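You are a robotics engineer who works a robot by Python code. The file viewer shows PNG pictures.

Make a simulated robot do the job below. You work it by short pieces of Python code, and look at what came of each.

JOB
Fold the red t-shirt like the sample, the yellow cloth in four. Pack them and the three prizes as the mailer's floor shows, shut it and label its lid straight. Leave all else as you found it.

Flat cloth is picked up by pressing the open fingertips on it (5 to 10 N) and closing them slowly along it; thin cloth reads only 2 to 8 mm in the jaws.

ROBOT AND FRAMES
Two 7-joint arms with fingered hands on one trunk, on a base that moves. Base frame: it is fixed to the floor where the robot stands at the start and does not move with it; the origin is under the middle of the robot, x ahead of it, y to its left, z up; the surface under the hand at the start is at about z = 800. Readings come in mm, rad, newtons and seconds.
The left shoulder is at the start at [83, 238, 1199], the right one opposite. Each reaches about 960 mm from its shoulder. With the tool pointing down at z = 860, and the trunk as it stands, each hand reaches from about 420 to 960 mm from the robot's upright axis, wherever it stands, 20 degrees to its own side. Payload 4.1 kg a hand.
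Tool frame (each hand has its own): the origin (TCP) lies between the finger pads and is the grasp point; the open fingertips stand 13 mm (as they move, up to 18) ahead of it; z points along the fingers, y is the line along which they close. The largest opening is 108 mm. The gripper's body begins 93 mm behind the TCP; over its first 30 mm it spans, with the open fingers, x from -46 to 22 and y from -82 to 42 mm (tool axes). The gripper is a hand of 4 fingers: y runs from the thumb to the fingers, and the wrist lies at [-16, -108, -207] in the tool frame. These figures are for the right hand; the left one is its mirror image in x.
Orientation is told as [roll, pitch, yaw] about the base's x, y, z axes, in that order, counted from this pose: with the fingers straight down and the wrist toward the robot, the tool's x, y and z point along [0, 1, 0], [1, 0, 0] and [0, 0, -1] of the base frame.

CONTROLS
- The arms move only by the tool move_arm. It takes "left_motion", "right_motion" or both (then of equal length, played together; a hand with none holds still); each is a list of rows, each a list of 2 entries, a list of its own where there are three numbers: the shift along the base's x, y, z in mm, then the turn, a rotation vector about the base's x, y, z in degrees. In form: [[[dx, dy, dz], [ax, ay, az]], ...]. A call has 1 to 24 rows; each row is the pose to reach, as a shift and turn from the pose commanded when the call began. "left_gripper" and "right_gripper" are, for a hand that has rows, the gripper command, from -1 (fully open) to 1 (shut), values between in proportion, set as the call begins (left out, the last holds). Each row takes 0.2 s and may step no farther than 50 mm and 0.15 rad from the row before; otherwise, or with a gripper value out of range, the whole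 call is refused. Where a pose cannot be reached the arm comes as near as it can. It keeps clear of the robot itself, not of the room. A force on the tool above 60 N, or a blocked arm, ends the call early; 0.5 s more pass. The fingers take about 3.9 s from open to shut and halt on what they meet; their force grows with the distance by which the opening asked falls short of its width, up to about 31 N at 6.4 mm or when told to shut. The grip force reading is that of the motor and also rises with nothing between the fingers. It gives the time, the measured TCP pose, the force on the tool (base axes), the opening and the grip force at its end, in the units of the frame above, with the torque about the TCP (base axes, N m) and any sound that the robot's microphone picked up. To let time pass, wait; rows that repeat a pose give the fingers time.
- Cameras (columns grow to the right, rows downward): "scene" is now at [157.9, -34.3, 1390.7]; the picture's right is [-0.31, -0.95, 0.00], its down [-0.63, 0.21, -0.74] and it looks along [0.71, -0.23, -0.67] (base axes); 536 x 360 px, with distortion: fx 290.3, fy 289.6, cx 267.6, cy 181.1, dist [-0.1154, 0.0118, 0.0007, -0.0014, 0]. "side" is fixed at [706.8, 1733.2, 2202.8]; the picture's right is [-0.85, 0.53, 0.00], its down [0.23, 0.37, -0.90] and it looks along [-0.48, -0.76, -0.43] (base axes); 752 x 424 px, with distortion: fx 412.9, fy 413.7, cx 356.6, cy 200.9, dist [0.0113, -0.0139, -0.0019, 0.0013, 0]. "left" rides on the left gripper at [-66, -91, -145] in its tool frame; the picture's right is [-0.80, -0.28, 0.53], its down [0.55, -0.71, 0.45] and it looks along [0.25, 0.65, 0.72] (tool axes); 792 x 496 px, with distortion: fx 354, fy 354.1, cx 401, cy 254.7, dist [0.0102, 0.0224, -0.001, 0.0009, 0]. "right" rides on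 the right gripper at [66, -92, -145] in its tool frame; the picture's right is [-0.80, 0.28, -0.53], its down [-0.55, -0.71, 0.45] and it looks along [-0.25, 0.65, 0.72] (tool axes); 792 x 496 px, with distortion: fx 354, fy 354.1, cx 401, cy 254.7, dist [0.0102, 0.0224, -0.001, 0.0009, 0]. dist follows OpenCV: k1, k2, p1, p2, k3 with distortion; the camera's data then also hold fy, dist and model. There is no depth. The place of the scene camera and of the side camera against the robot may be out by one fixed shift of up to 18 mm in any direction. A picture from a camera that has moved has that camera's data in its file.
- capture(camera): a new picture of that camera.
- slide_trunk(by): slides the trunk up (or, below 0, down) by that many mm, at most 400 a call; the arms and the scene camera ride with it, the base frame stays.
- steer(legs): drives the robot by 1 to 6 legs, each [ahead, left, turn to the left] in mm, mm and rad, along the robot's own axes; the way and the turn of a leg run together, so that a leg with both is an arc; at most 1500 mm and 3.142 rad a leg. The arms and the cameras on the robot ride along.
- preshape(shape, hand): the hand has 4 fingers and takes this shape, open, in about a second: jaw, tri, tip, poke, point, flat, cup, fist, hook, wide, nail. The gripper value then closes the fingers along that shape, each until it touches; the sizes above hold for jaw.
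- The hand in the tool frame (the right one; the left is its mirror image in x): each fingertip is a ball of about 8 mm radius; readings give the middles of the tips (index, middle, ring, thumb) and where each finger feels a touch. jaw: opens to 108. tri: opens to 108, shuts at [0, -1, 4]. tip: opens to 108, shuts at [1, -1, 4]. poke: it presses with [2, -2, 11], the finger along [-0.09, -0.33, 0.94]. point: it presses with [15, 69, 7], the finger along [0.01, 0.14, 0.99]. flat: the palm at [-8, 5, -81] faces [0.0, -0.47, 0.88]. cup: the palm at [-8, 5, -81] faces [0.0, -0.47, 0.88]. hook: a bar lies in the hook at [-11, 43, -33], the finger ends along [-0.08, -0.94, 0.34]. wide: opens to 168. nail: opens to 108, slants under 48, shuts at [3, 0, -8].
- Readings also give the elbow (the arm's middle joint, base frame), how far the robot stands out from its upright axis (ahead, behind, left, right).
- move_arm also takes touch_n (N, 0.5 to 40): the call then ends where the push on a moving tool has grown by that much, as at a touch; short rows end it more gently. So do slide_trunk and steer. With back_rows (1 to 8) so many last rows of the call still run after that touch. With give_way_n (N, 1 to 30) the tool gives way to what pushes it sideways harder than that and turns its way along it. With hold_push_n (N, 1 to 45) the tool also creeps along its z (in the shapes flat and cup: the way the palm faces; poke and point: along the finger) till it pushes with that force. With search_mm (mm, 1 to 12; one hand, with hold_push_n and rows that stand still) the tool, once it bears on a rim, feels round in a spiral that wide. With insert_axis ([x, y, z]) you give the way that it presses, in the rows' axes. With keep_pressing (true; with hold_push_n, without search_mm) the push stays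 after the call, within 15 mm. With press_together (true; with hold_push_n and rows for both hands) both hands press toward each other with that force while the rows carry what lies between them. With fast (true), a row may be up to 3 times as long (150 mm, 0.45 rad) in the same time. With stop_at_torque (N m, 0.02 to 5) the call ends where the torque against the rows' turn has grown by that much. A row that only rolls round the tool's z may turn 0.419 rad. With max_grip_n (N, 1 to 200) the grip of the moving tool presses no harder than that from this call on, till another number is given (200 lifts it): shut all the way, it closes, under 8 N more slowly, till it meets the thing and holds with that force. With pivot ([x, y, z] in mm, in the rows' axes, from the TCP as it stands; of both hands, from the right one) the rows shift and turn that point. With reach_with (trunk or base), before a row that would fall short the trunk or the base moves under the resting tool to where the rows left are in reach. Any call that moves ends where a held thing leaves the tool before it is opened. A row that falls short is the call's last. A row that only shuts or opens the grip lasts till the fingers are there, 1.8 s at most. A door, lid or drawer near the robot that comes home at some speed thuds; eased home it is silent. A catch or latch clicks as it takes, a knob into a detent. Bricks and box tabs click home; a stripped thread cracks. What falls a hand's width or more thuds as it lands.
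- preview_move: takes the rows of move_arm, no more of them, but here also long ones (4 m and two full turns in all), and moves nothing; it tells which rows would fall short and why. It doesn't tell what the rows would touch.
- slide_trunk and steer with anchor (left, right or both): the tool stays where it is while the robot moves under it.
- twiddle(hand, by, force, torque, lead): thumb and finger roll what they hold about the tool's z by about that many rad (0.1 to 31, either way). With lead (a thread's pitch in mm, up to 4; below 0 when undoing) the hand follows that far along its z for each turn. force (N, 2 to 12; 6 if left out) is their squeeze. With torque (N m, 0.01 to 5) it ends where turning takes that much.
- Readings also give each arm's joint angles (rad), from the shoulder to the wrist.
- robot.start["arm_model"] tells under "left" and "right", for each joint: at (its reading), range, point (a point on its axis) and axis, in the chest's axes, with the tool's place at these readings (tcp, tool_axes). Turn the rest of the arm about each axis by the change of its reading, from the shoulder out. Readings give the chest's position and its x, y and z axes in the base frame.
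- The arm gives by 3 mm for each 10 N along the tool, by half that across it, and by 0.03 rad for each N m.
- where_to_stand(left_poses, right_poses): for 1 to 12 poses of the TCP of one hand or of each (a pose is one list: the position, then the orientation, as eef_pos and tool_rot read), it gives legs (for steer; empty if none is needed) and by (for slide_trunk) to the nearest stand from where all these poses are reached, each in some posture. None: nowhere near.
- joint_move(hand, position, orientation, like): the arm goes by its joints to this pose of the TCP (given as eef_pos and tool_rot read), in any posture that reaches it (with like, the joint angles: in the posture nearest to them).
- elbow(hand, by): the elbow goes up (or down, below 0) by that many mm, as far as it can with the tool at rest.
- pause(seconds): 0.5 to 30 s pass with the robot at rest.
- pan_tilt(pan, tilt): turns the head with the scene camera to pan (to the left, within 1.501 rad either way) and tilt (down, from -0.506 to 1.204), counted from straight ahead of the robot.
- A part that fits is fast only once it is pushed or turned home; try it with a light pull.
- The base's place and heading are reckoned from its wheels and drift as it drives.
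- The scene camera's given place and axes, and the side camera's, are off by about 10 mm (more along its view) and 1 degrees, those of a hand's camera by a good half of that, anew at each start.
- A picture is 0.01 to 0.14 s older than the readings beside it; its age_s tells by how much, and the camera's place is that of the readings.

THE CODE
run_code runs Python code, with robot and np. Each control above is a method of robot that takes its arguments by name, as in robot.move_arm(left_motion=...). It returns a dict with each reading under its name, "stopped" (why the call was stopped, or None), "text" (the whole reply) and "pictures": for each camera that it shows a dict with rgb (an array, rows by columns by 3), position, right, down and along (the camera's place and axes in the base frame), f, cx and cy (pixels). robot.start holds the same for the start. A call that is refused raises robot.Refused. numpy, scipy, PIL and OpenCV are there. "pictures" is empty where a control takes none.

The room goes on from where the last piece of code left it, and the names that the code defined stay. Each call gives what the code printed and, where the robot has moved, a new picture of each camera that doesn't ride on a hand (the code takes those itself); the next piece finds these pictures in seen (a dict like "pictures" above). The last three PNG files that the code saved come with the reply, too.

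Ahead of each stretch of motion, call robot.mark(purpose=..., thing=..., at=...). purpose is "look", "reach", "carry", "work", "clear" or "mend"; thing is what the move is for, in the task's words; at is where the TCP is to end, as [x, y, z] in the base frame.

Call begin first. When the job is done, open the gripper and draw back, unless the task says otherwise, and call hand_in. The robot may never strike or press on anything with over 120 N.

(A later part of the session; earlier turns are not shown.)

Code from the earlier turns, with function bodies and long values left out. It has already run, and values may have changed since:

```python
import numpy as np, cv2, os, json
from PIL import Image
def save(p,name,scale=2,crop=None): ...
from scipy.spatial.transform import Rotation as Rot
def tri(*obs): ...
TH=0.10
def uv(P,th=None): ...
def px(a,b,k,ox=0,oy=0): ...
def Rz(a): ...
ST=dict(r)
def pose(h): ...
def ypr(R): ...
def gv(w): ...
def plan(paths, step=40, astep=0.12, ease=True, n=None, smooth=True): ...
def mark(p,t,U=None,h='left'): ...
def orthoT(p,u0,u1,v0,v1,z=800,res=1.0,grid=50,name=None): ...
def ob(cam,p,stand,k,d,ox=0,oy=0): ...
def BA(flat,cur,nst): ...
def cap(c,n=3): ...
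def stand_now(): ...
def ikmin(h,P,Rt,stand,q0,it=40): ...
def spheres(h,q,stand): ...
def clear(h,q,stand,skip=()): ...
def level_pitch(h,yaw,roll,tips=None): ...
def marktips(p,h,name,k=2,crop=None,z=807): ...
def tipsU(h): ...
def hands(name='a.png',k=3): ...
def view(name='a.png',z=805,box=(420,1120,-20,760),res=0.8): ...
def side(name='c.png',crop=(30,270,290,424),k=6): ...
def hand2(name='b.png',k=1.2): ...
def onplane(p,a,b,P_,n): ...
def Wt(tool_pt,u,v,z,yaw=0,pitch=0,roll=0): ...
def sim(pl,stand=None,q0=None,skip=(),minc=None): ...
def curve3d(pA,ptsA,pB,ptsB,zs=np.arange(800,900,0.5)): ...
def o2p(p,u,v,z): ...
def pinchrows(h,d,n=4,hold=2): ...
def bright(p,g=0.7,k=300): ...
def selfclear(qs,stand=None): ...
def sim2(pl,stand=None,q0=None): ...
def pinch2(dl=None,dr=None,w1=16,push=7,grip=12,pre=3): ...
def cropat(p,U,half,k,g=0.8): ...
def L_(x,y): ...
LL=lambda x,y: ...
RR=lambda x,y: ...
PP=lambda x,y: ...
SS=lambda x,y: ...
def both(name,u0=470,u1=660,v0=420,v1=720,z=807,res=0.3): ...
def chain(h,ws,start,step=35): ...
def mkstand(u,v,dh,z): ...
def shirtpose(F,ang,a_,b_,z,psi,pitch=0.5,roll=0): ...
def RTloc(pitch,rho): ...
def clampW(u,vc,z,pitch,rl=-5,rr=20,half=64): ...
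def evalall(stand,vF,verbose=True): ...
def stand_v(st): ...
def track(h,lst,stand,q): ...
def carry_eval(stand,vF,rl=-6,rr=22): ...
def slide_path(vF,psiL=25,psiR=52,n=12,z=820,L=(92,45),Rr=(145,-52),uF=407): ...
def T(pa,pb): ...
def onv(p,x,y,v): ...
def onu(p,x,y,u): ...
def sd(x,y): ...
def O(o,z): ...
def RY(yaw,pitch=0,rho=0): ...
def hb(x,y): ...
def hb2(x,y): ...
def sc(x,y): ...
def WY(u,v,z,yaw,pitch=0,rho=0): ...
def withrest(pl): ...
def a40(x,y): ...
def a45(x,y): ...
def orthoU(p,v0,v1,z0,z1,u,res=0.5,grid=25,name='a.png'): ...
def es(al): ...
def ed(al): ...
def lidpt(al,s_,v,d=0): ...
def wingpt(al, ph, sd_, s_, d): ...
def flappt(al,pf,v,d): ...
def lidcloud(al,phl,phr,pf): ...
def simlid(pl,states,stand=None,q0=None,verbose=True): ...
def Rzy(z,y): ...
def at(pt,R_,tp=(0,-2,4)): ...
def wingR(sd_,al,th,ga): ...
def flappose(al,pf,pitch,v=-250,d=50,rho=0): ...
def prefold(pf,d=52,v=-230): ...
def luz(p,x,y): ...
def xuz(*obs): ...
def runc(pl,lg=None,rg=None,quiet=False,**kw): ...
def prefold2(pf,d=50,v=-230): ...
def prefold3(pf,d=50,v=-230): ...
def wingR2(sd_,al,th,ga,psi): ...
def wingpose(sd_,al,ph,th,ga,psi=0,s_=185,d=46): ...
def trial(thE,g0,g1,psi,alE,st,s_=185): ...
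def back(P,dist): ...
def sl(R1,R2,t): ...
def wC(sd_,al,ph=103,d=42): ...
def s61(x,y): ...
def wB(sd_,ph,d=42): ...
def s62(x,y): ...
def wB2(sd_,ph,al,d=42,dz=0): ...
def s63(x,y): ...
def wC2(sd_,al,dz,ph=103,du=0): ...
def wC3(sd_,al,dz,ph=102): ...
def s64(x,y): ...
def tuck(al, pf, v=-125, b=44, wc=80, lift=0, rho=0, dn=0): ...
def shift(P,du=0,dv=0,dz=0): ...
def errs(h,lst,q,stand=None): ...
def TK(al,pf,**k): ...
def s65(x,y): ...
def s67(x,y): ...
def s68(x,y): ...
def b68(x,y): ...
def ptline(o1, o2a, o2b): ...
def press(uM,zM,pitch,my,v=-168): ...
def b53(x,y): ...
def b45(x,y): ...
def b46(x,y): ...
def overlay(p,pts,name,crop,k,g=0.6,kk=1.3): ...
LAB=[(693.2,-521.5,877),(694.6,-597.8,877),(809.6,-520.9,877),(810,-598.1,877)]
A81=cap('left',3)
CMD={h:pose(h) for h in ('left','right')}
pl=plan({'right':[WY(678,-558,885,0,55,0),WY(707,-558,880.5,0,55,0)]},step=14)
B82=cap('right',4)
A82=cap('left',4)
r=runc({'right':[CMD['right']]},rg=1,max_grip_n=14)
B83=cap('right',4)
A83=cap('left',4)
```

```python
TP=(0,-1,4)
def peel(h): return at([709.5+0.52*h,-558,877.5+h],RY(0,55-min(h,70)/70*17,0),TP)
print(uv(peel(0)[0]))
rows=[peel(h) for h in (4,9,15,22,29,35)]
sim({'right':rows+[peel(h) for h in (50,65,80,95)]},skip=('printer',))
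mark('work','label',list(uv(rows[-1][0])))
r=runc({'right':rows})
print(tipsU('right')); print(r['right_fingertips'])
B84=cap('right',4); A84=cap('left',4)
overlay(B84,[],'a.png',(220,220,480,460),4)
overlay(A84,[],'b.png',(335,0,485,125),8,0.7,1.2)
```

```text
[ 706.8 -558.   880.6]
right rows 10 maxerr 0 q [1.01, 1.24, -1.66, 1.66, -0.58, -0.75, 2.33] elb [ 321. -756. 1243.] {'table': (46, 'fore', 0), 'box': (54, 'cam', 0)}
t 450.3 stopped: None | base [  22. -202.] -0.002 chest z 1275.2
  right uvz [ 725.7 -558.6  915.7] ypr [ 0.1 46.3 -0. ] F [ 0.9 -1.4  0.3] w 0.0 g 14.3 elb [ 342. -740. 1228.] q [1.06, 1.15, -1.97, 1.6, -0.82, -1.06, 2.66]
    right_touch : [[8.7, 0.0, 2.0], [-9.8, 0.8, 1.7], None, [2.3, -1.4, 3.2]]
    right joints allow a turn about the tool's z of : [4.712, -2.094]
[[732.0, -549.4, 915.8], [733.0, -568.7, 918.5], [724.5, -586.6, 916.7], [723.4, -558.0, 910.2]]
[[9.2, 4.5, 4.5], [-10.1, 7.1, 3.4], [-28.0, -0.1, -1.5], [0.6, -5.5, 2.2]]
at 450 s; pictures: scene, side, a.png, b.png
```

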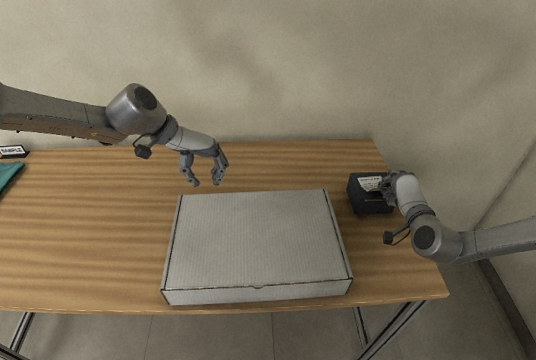

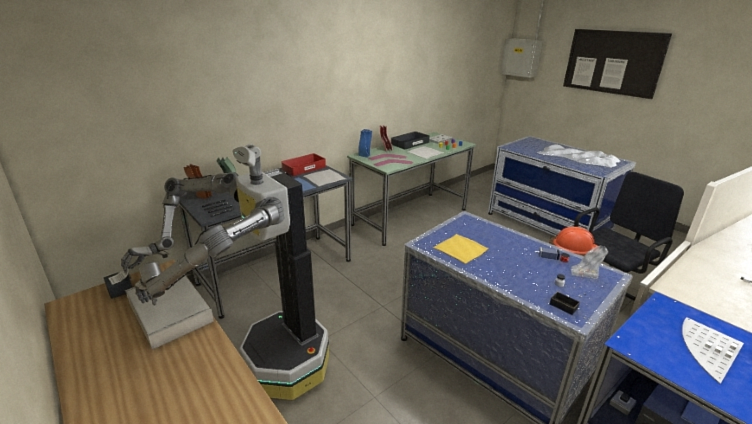

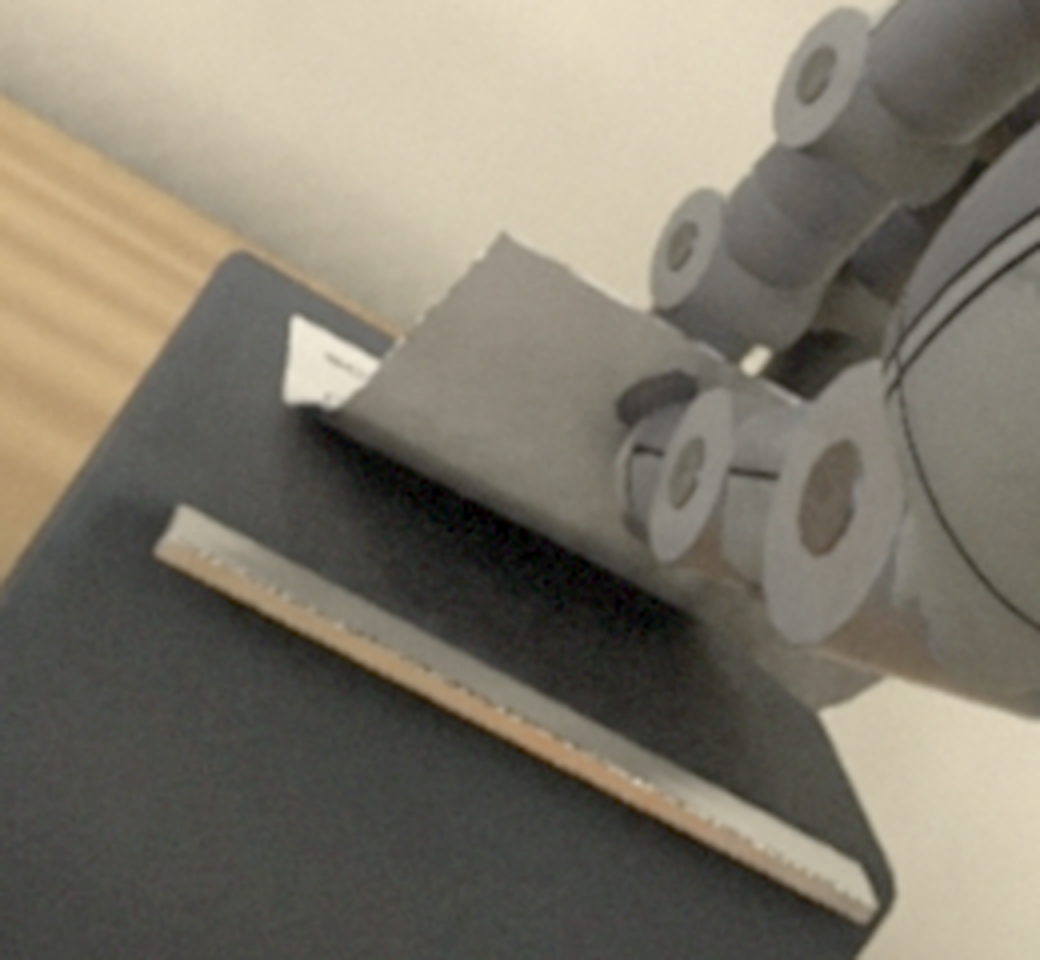

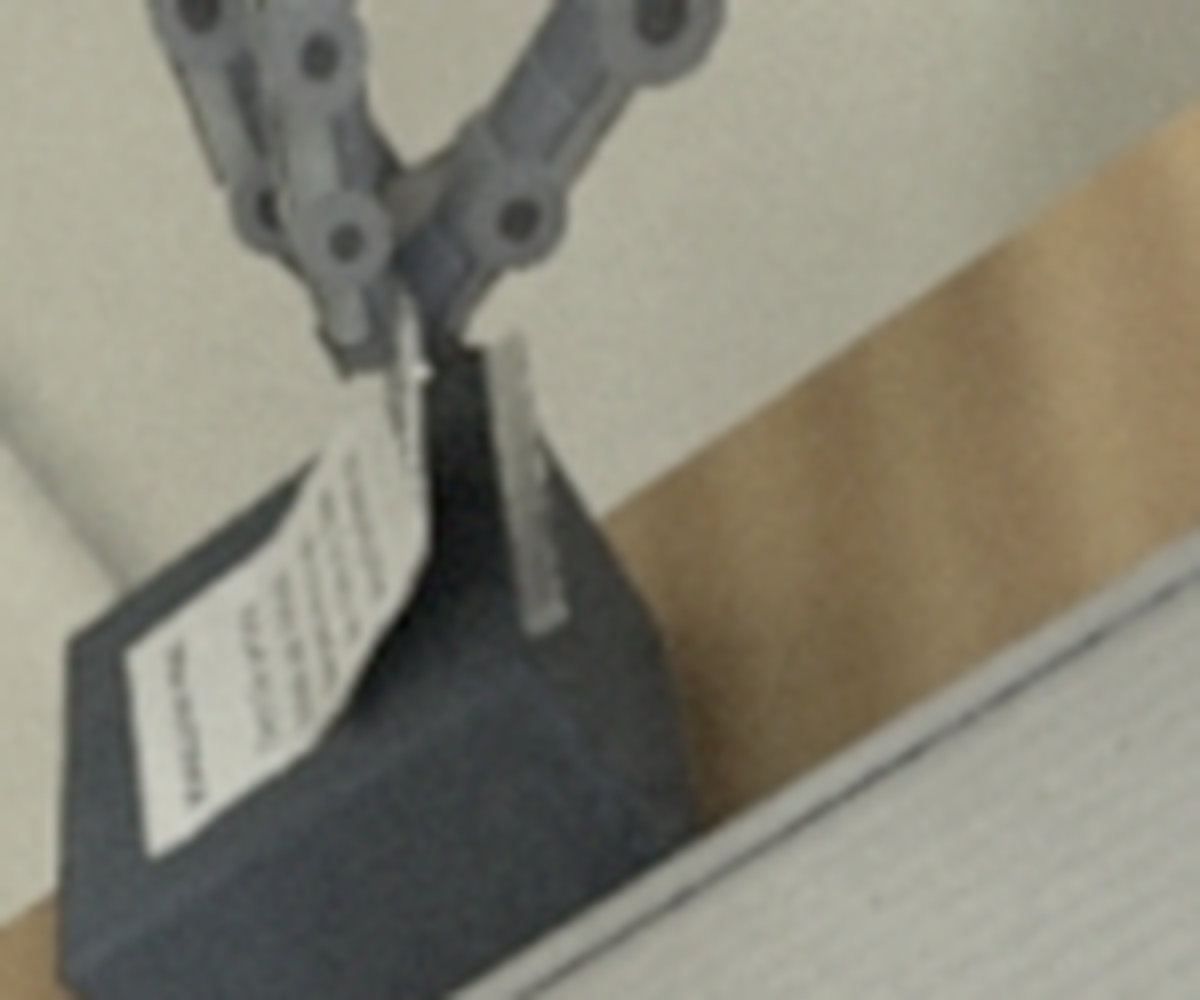

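```python
ws=[at([736,-556,955],RY(0,48,0),TP),at([728,-530,992],RY(0,50,0),TP),at([670,-370,1005],RY(0.5,52,0),TP),at([612,-204,992],RY(1,52,0),TP)]
pl=plan({'right':ws},step=32)
q=sim(pl); print(errs('right',pl['right'],np.array(ST['right_joint angles']))[0]); sim2(withrest(pl))
for pit in (45,50,55,60):
    lst=chain('right',[at([577,-204,903],RY(1.6,pit,0),TP)],pl['right'][-1])
    sim({'right':lst},q0=q)
```

```text
right rows 16 maxerr 0 q [0.87, 0.5, -1.59, 1.94, -0.7, -1.68, 1.78] elb [ 399. -557. 1063.] {}
[0, 0, 0, 0, 0, 0, 0, 0, 0, 0, 0, 0, 0, 0, 0, 0]
self (123, 'hand', 'hand', 15)
right rows 3 maxerr 0 q [0.72, 0.47, -1.61, 1.85, -0.73, -1.61, 1.82] elb [ 357. -558. 1016.] {'box': (47, 'hand', 2)}
right rows 3 maxerr 0 q [0.71, 0.46, -1.64, 1.8, -0.83, -1.62, 1.86] elb [ 354. -555. 1012.] {'box': (38, 'hand', 2)}
right rows 3 maxerr 0 q [0.7, 0.45, -1.66, 1.74, -0.92, -1.63, 1.91] elb [ 351. -552. 1008.] {'box': (29, 'hand', 2)}
right rows 3 maxerr 0 q [0.69, 0.44, -1.67, 1.68, -1.01, -1.65, 1.95] elb [ 348. -548. 1004.] {'box': (21, 'hand', 2)}
at 450 s; pictures: none, as the robot has not moved
```

```python
mark('carry','label',list(uv(ws[-1][0])))
r=runc(pl)
print(tipsU('right')); print(r['right_fingertips'])
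B85=cap('right',4); A85=cap('left',4); P85=cap('scene',4)
save(B85,'a.png',1.6); save(A85,'b.png',1.6); save(P85,'c.png',6,(150,130,380,320))
```

```text
t 454.0 stopped: None | base [  22. -202.] -0.002 chest z 1276.3
  right uvz [ 609.2 -203.5  995.6] ypr [ 1.4 52.1 -0.4] F [ 0.3 -1.1  0.1] w 0.0 g 14.1 elb [ 443. -540. 1128.] q [1.09, 0.51, -1.83, 1.97, -0.54, -1.84, 1.99]
    right_touch : [[9.1, -1.6, 3.9], [-9.9, 0.8, 1.7], None, [1.9, -1.5, 3.3]]
    right joints allow a turn about the tool's z of : [1.396, -2.443]
[[615.3, -192.8, 996.3], [616.4, -212.9, 999.2], [609.1, -231.7, 994.6], [607.2, -203.2, 988.8]]
[[10.6, 4.4, 4.5], [-9.5, 7.1, 3.4], [-28.2, -1.3, 0.2], [0.4, -6.6, 2.6]]
at 454 s; pictures: scene, side, a.png, b.png, c.png
```

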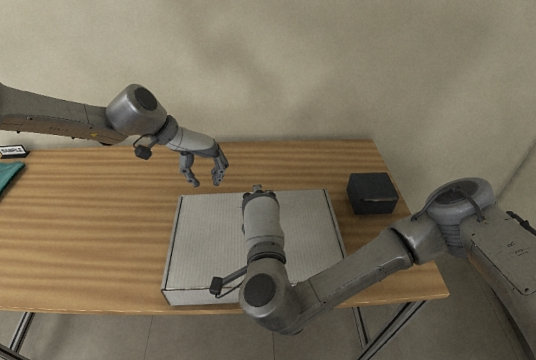

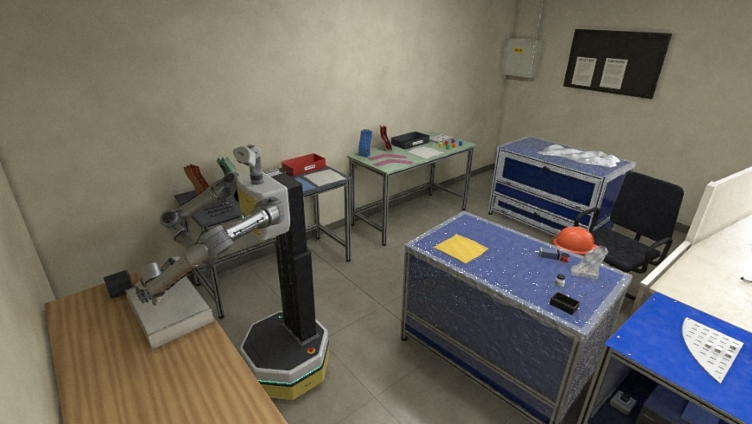

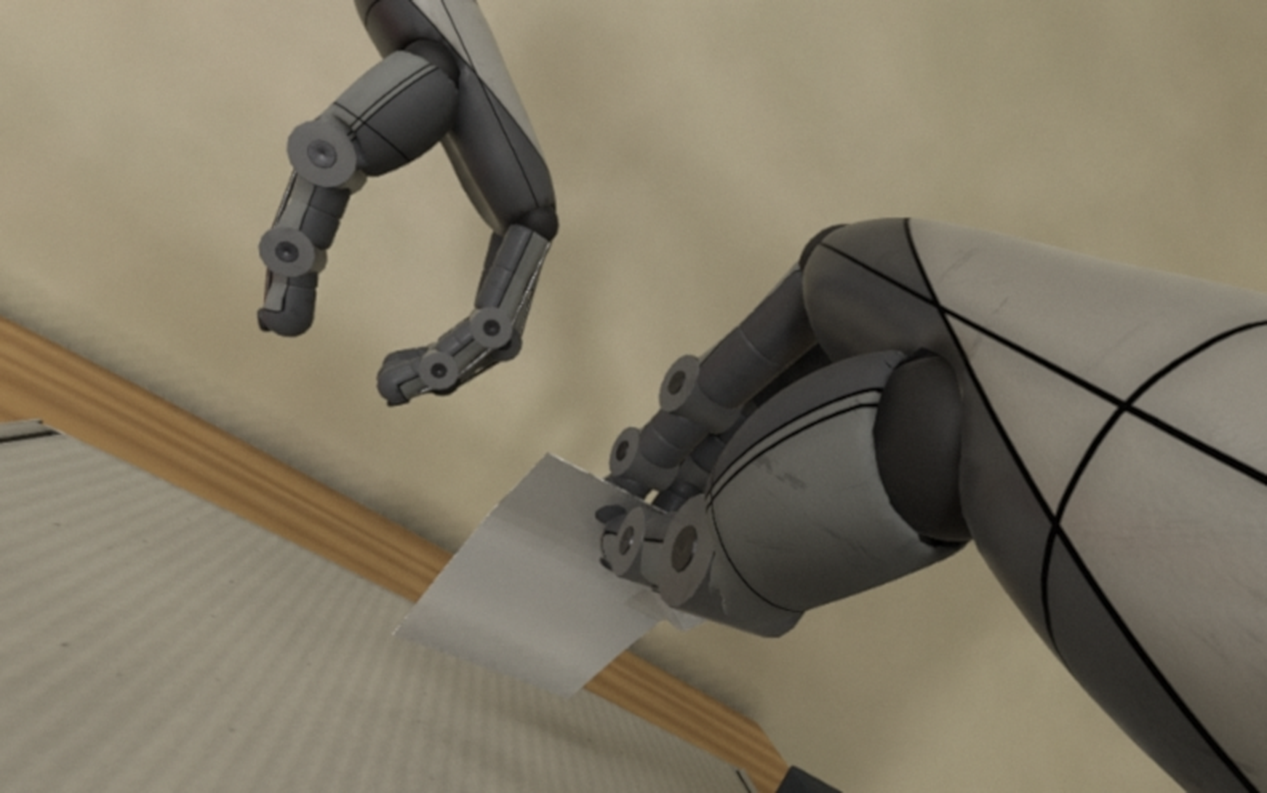

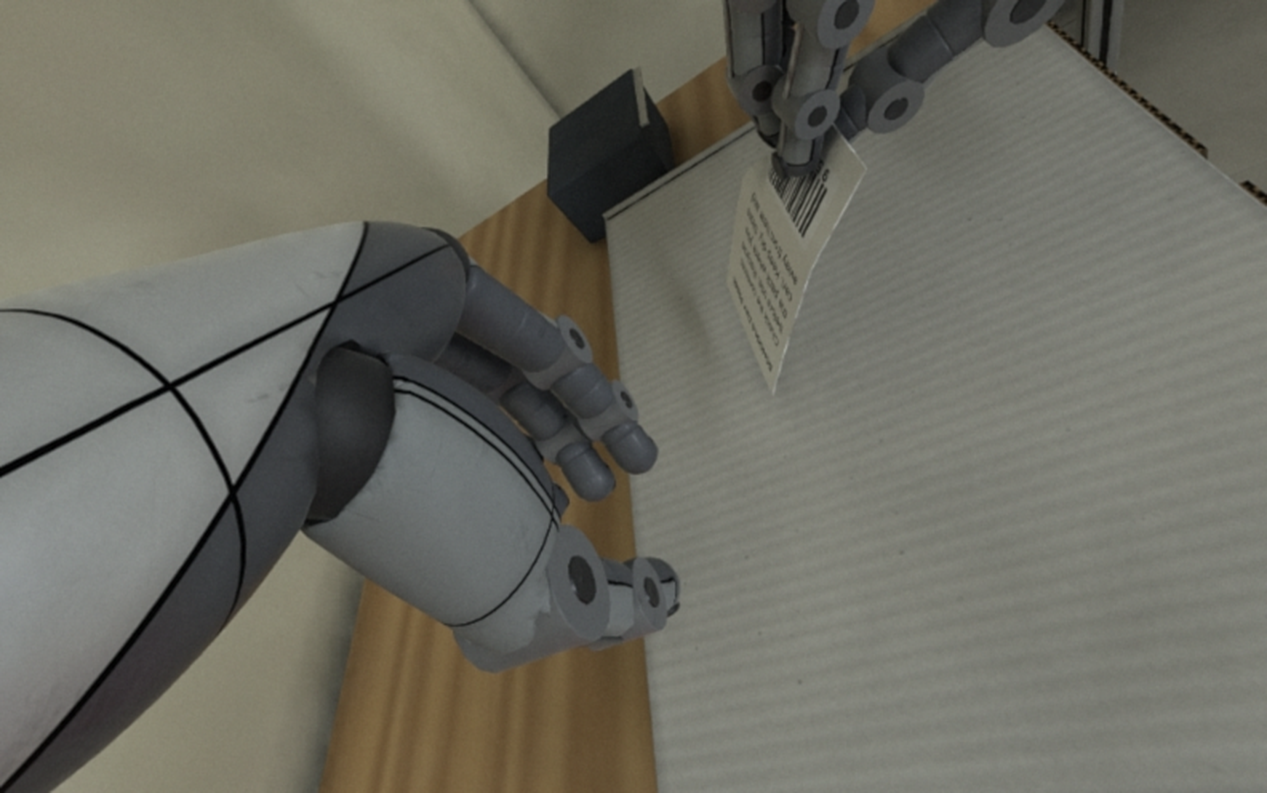

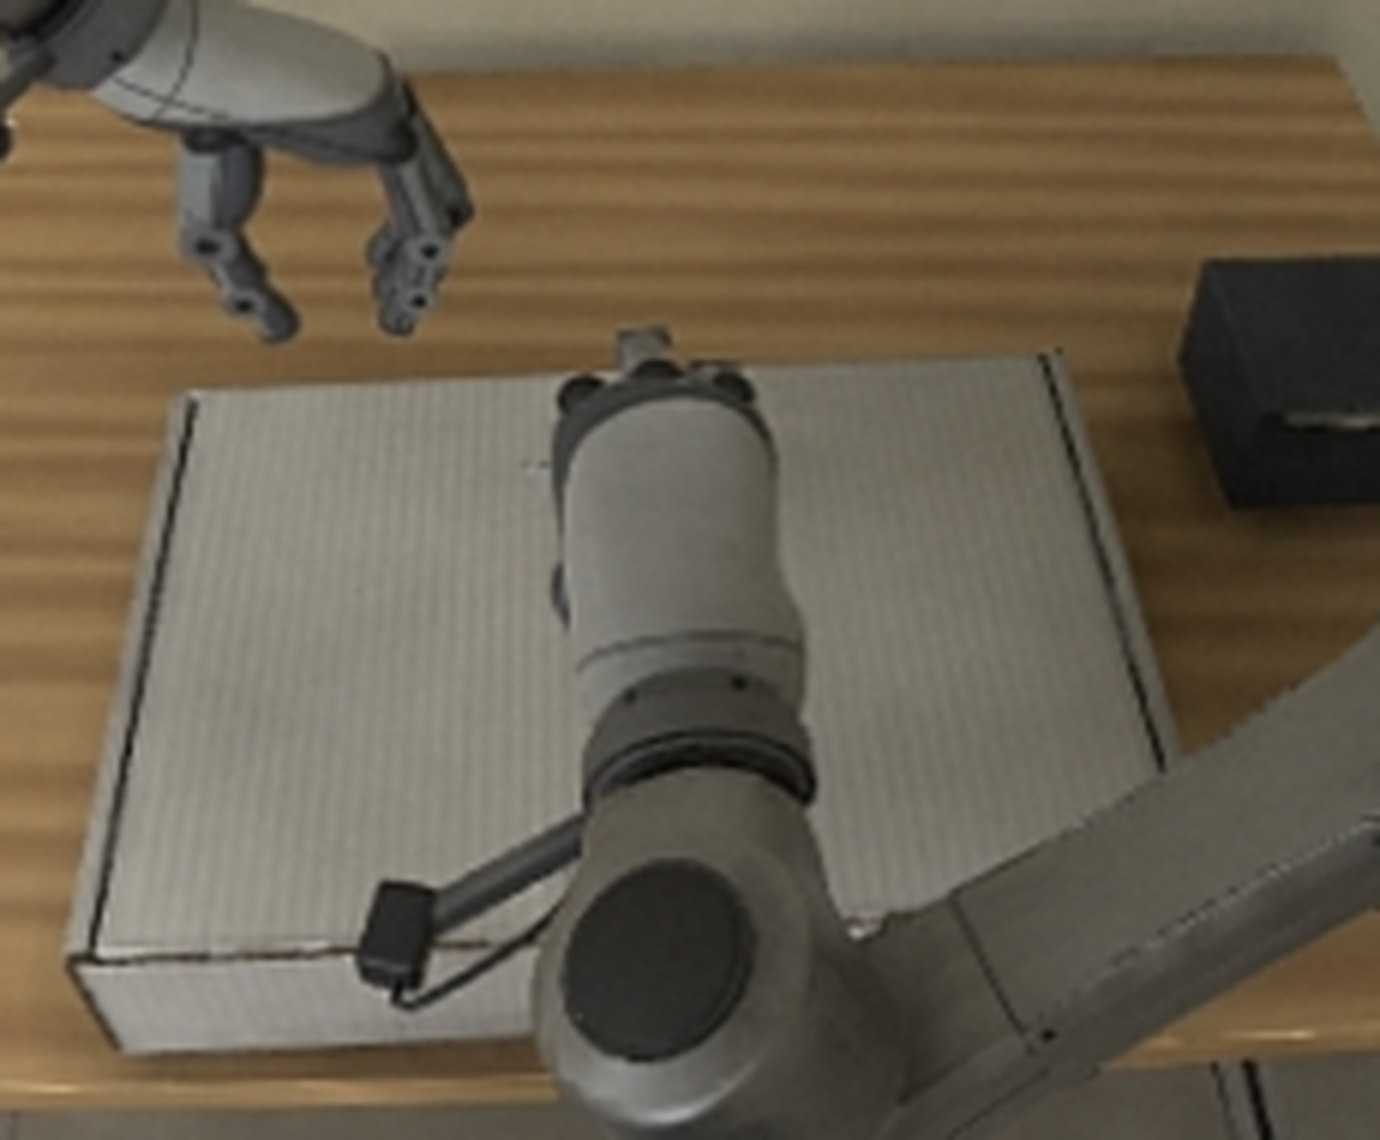

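```python
def enh(p,crop,k,name,lo=None,hi=None):
    x0,y0,x1,y1=crop; a=p['rgb'][y0:y1,x0:x1].astype(float)
    lo=np.percentile(a,3) if lo is None else lo; hi=np.percentile(a,99.8) if hi is None else hi
    a=np.clip((a-lo)/(hi-lo),0,1)*255
    Image.fromarray(a.astype(np.uint8)).resize(((x1-x0)*k,(y1-y0)*k),Image.BICUBIC).save(name)
B85=cap('right',6); A85=cap('left',6)
enh(B85,(230,270,460,450),6,'a.png',70,170)
enh(A85,(430,60,570,260),6,'b.png',60,170)
```

```text
at 454 s; pictures: a.png, b.png
```

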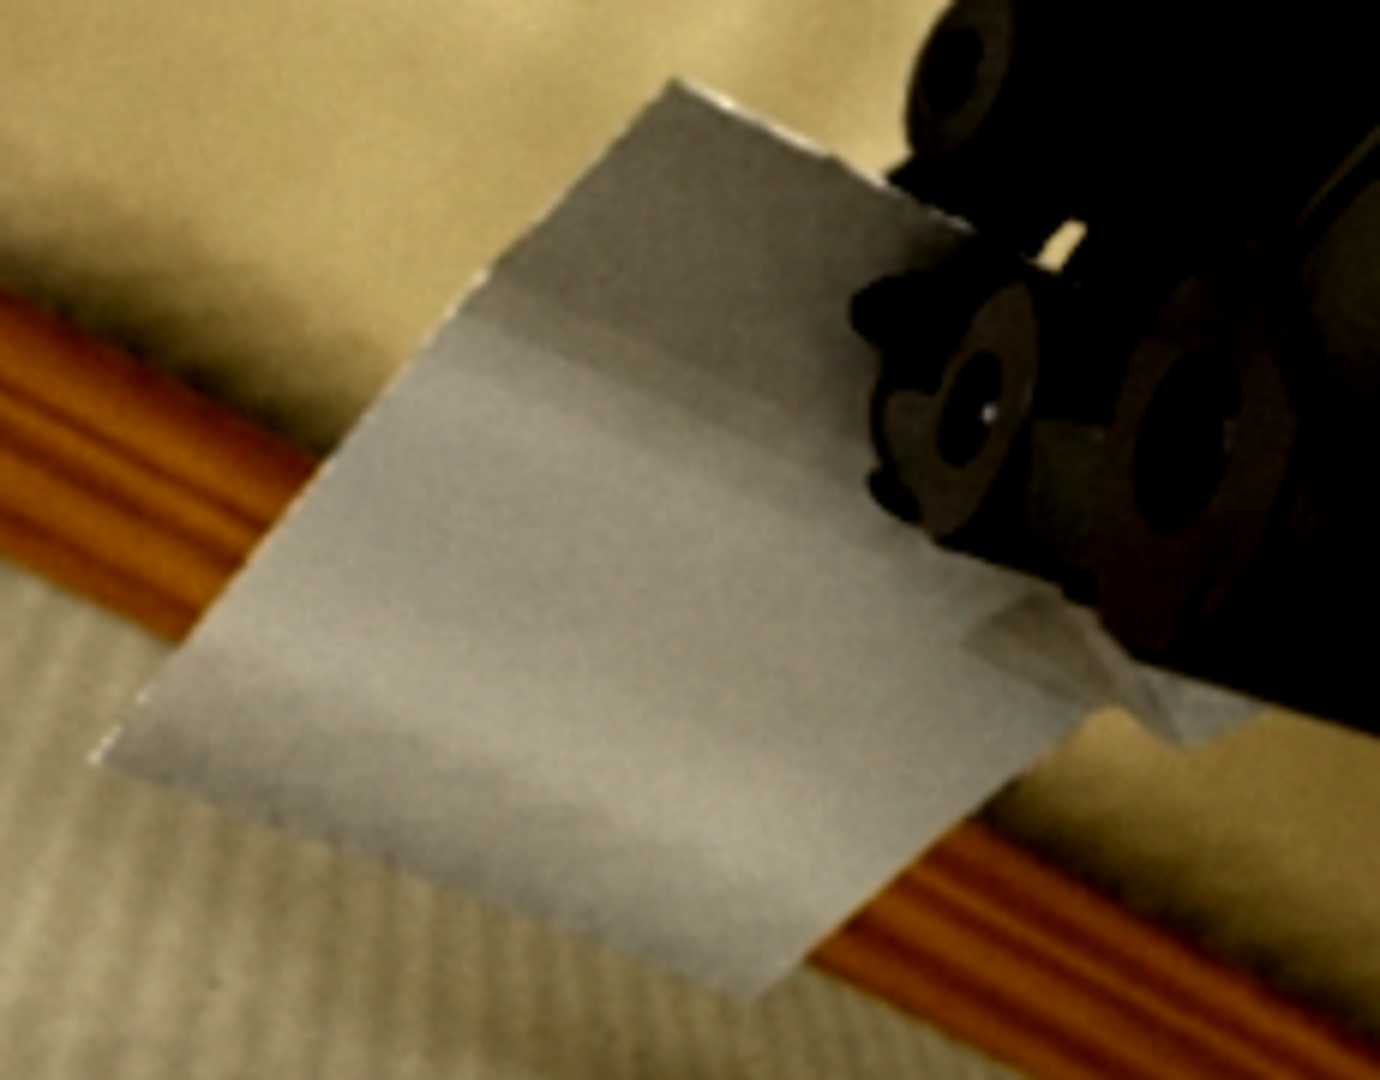

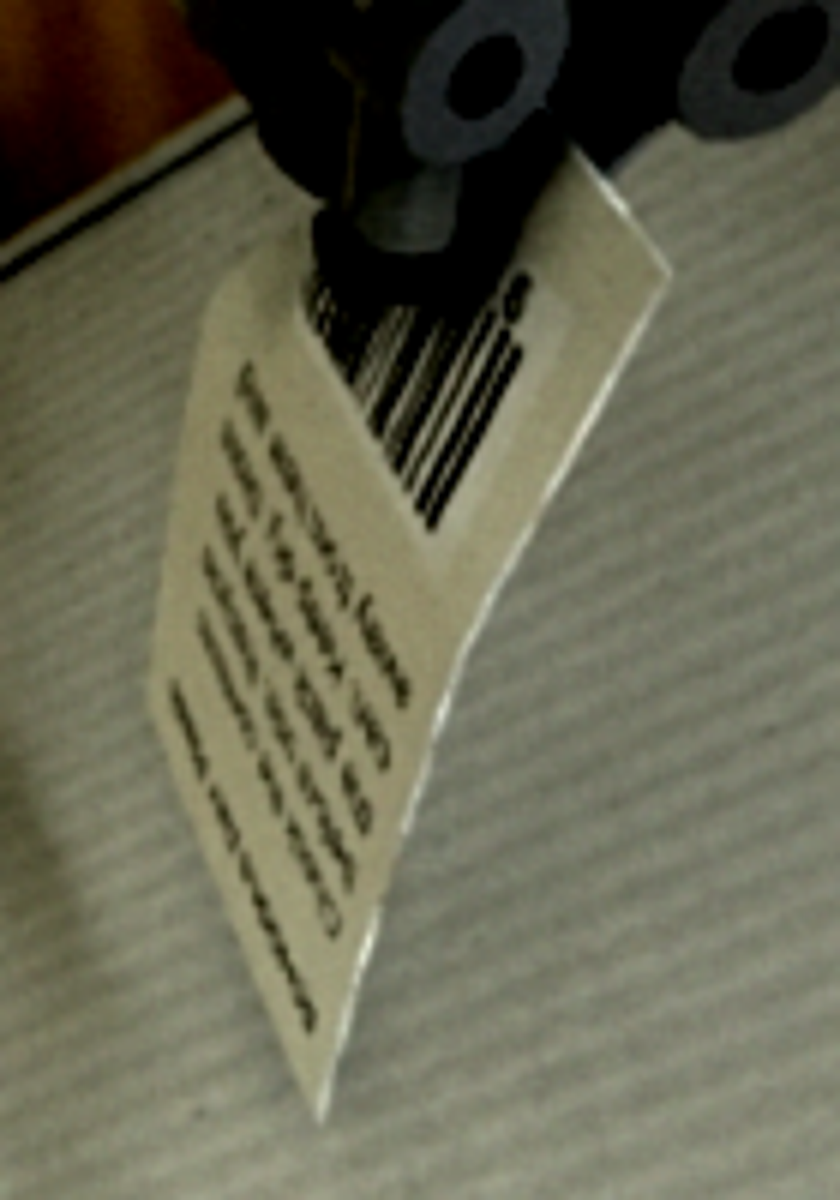

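```python
b=lambda x,y:(B85,)+px(x,y,6,230,270)
a_=lambda x,y:(A85,)+px(x,y,6,430,60)
C={}
for n,bb,aa in (('NL',(675,76),(671,272)),('FL',(92,765),(322,1124)),('FR',(750,1003),(147,700))):
    X,e=tri(b(*bb),a_(*aa)); C[n]=np.array([*uv(X)]); print(n,C[n],e)
d=C['FL']-C['FR']; print('edge',d,np.linalg.norm(d),'yaw',np.degrees(np.arctan2(-d[0],d[1])),'roll',np.degrees(np.arcsin(d[2]/np.linalg.norm(d))))
l=C['FL']-C['NL']; print('side',l,np.linalg.norm(l),'angle',np.degrees(np.arccos(l@d/np.linalg.norm(l)/np.linalg.norm(d))))
print(uv(pose('right')[0]))
```

```text
NL [ 597.4 -166.3 1000.6] [0.1, 0.1]
FL [ 664.7 -165.2  906.8] [0.5, 0.5]
FR [ 673.4 -241.7  911.9] [0.0, 0.0]
edge [-8.7 76.5 -5.1] 77.1755816522246 yaw 6.487005348814898 roll -3.8171205877333896
side [ 67.4   1.1 -93.9] 115.543814699302 angle 90.14442171332794
[ 609.2 -203.5  995.6]
at 454 s; pictures: none, as the robot has not moved
```

```python
def toB(vec): return Rz(TH)@np.array(vec,float)
yawL=1.6
dt=np.array([-np.sin(np.radians(yawL)),np.cos(np.radians(yawL)),0]); dn=d/np.linalg.norm(d)
ax=np.cross(dn,dt); Rcorr=Rot.from_rotvec(toB(ax/np.linalg.norm(ax)*np.arcsin(np.linalg.norm(ax)))).as_matrix()
RL=Rcorr@CMD['right'][1]; print(ypr(RL))
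RL=Rot.from_rotvec(toB(-dt*np.radians(4))).as_matrix()@RL; print(ypr(RL))
FE=np.array([679.5,-202,884.]); eL=np.array([np.cos(np.radians(yawL)),np.sin(np.radians(yawL)),0])
def lay(th,rad,dp=0,dz=0):
    t=np.radians(th); return at(FE-eL*rad*np.cos(t)+[0,0,rad*np.sin(t)+dz],Rot.from_rotvec(toB(dt*np.radians(dp))).as_matrix()@RL,TP)
w0=lay(52,101,0,8)
pl=plan({'right':[w0]},step=9,astep=0.04)
q=sim(pl); sim({'right':[lay(45,100),lay(35,98.5,2),lay(25,97,4),lay(15,95,6)]},q0=q)
mark('carry','label',list(uv(w0[0])))
r=runc(pl)
B86=cap('right',6); A86=cap('left',6)
enh(B86,(230,270,460,450),6,'a.png',70,170)
enh(A86,(430,80,570,280),6,'b.png',60,170)
```

```text
[-8.7 51.6  6.2]
[-9.7 55.6  7.4]
right rows 4 maxerr 0 q [0.92, 0.45, -1.71, 1.82, -0.69, -1.81, 1.98] elb [ 412. -533. 1069.] {'box': (58, 'fore', 3)}
right rows 4 maxerr 0 q [0.74, 0.42, -1.64, 1.77, -0.76, -1.72, 1.93] elb [ 364. -537. 1016.] {'box': (39, 'hand', 3)}
t 455.3 stopped: None | base [  22. -202.] -0.002 chest z 1276.1
  right uvz [ 614.6 -203.6  975.2] ypr [-9.9 55.5  7.3] F [2.2 0.1 0.2] w 0.0 g 13.8 elb [ 415. -532. 1073.] q [0.94, 0.44, -1.73, 1.83, -0.68, -1.84, 1.99]
    right_touch : [[9.2, -1.7, 4.6], [-10.3, 1.0, 2.8], None, [2.3, -0.8, 3.4]]
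    right joints allow a turn about the tool's z of : [1.571, -3.142]
at 455 s; pictures: scene, side, a.png, b.png
```

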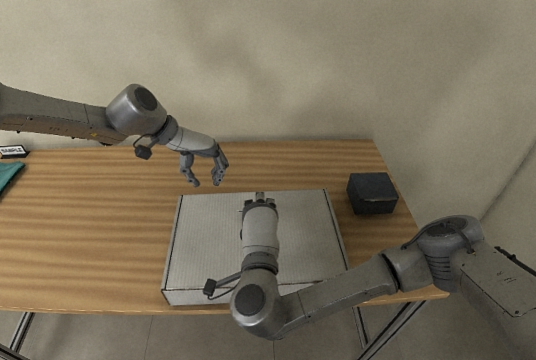

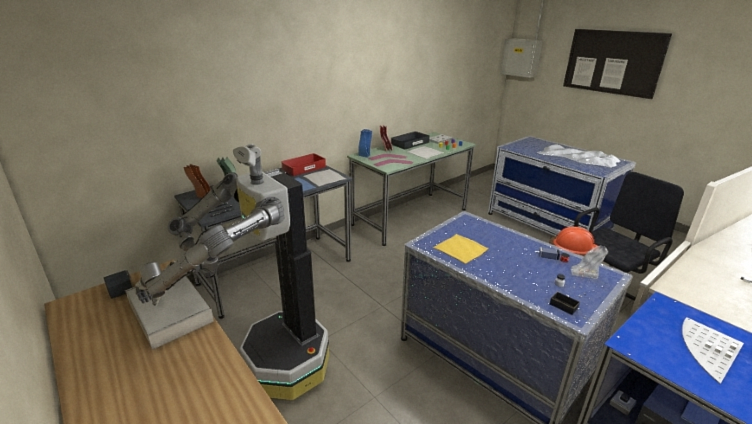

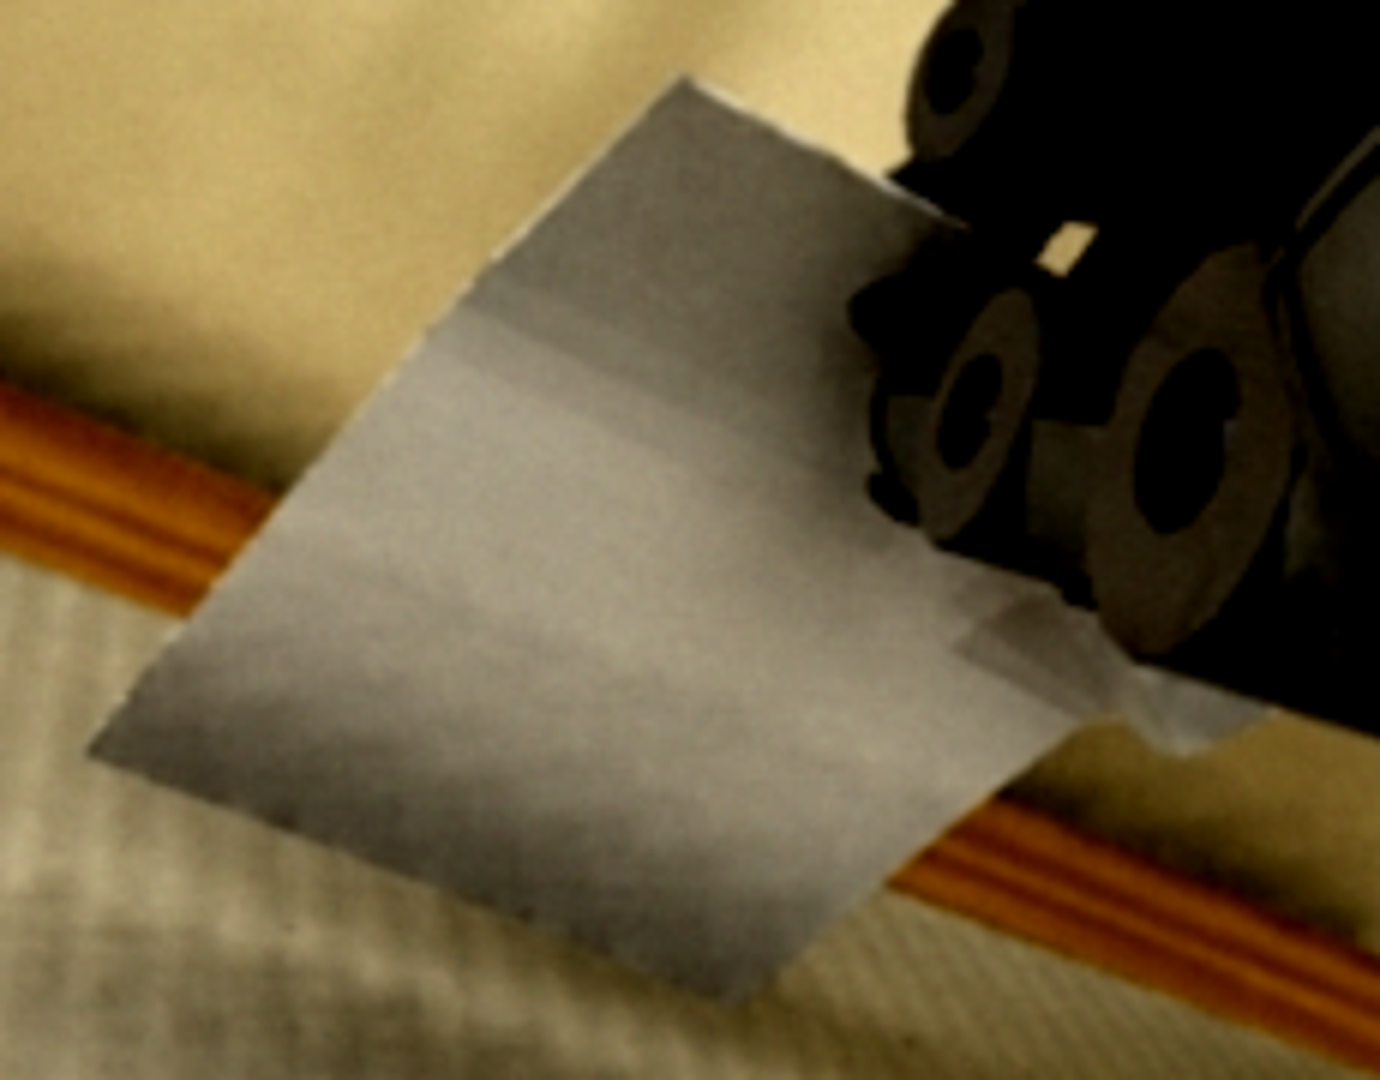

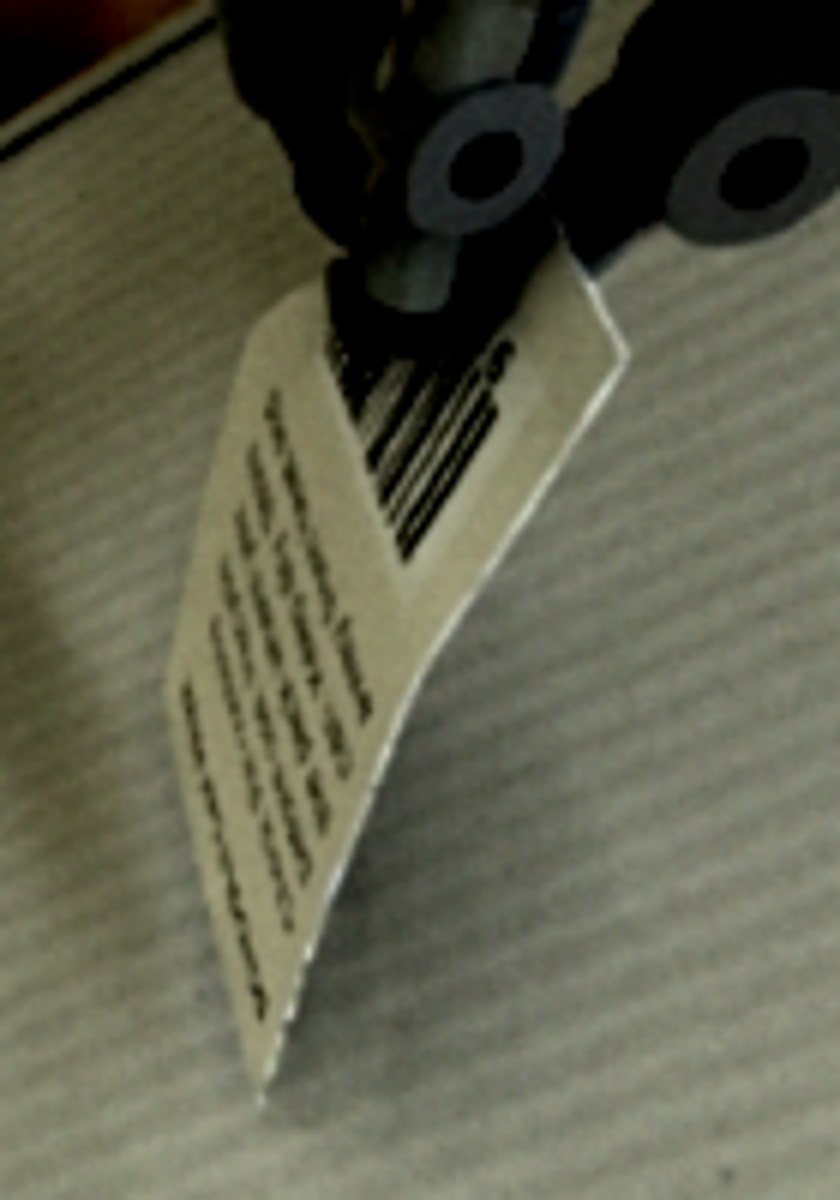

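```python
b=lambda x,y:(B86,)+px(x,y,6,230,270)
a_=lambda x,y:(A86,)+px(x,y,6,430,80)
C={}
for n,bb,aa in (('NL',(684,73),(630,354)),('FL',(85,753),(261,1107)),('FR',(728,1006),(164,695))):
    X,e=tri(b(*bb),a_(*aa)); C[n]=np.array([*uv(X)]); print(n,C[n],e)
d=C['FL']-C['FR']; print('edge',d,np.linalg.norm(d),'yaw',np.degrees(np.arctan2(-d[0],d[1])),'roll',np.degrees(np.arcsin(d[2]/np.linalg.norm(d))))
l=C['FL']-C['NL']; print('side',l,np.linalg.norm(l),'angle',np.degrees(np.arccos(l@d/np.linalg.norm(l)/np.linalg.norm(d))))
orthoT(A86,450,800,-440,-100,884,0.35,25,'a.png')
```

```text
NL [ 605.5 -166.1  982.9] [0.2, 0.2]
FL [ 679.1 -162.6  893.8] [0.8, 0.8]
FR [ 680.7 -238.6  891.9] [0.2, 0.2]
edge [-1.5 76.1  2. ] 76.12007258682594 yaw 1.1578290615892297 roll 1.4897265173684175
side [ 73.7   3.6 -89. ] 115.6365398427745 angle 90.12626561446713
at 455 s; pictures: a.png
```

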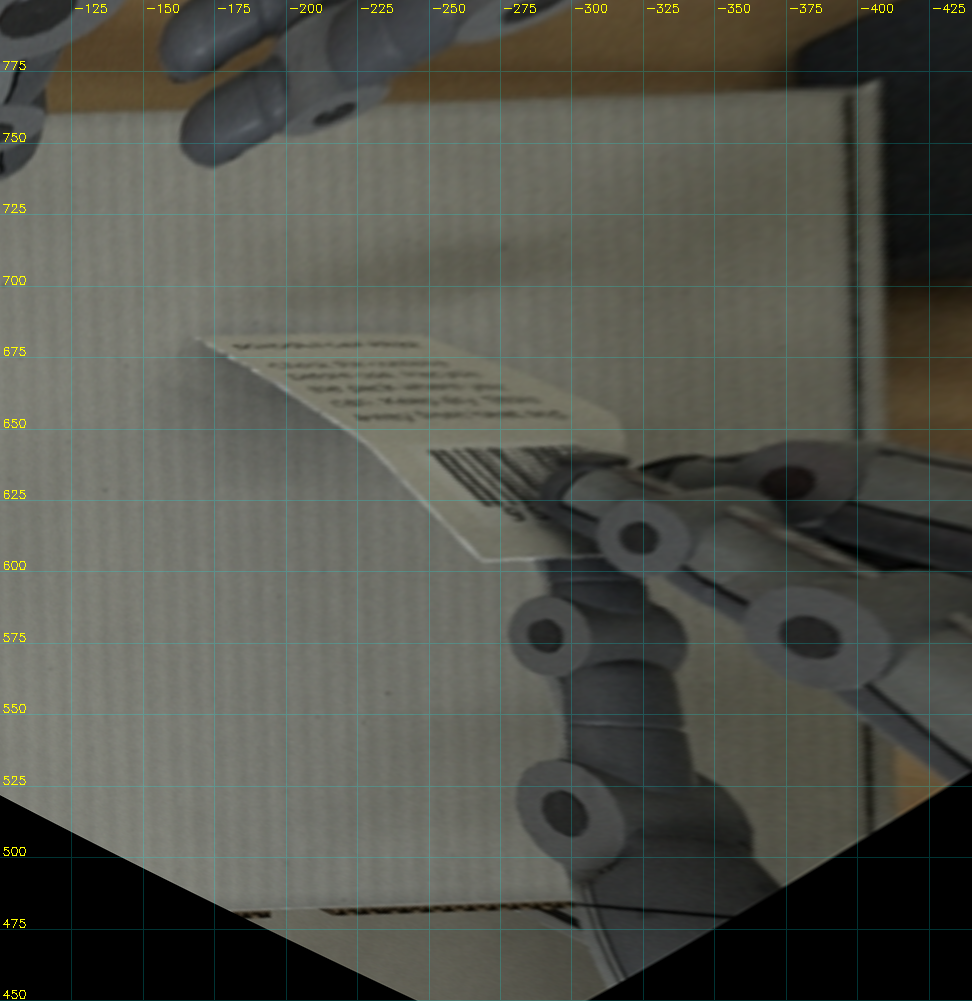

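```python
dn=d/np.linalg.norm(d); ax=np.cross(dn,dt)*0.8
RL=Rot.from_rotvec(toB(ax)).as_matrix()@RL; print(ypr(RL))
FE=np.array([679.5,-201.5,884.])
rows=[lay(52,101,0,4),lay(50,101,0,1),lay(46,100.5,0),lay(41,100,0),lay(35,99.3,0.5),lay(29,98.6,1),lay(23,97.8,2),lay(18,97,3),lay(15,96.4,3.5),lay(14.3,96.2,3.5)]
print([uv(p).round().tolist() for p,_ in rows]); sim({'right':rows})
mark('carry','label',list(uv(rows[-1][0])))
r=runc({'right':rows})
B87=cap('right',5); A87=cap('left',5)
enh(B87,(200,240,460,450),5,'a.png',40,170)
orthoT(A87,520,790,-330,-100,884,0.25,25,'b.png')
```

```text
[-7.7 55.8  5.3]
[[615.0, -203.0, 971.0], [612.0, -203.0, 965.0], [607.0, -203.0, 959.0], [601.0, -204.0, 953.0], [595.0, -204.0, 944.0], [591.0, -204.0, 935.0], [587.0, -204.0, 925.0], [585.0, -204.0, 917.0], [584.0, -204.0, 912.0], [584.0, -204.0, 911.0]]
right rows 10 maxerr 0 q [0.65, 0.4, -1.55, 1.73, -0.9, -1.64, 1.86] elb [ 336. -539.  991.] {'box': (34, 'hand', 9)}
t 457.8 stopped: None | base [  22. -202.] -0.002 chest z 1277.0
  right uvz [ 583.1 -203.7  912.8] ypr [-7.  52.6  4.5] F [-0.7 -2.3  3.8] w 0.0 g 13.9 elb [ 354. -537. 1007.] q [0.72, 0.41, -1.63, 1.74, -0.84, -1.71, 1.91]
    right_touch : [[9.5, -0.8, 3.6], [-10.2, 1.4, 3.1], [-24.4, -5.7, -0.9], [2.3, -1.6, 2.2]]
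    right joints allow a turn about the tool's z of : [1.571, -3.142]
at 458 s; pictures: scene, side, a.png, b.png
```

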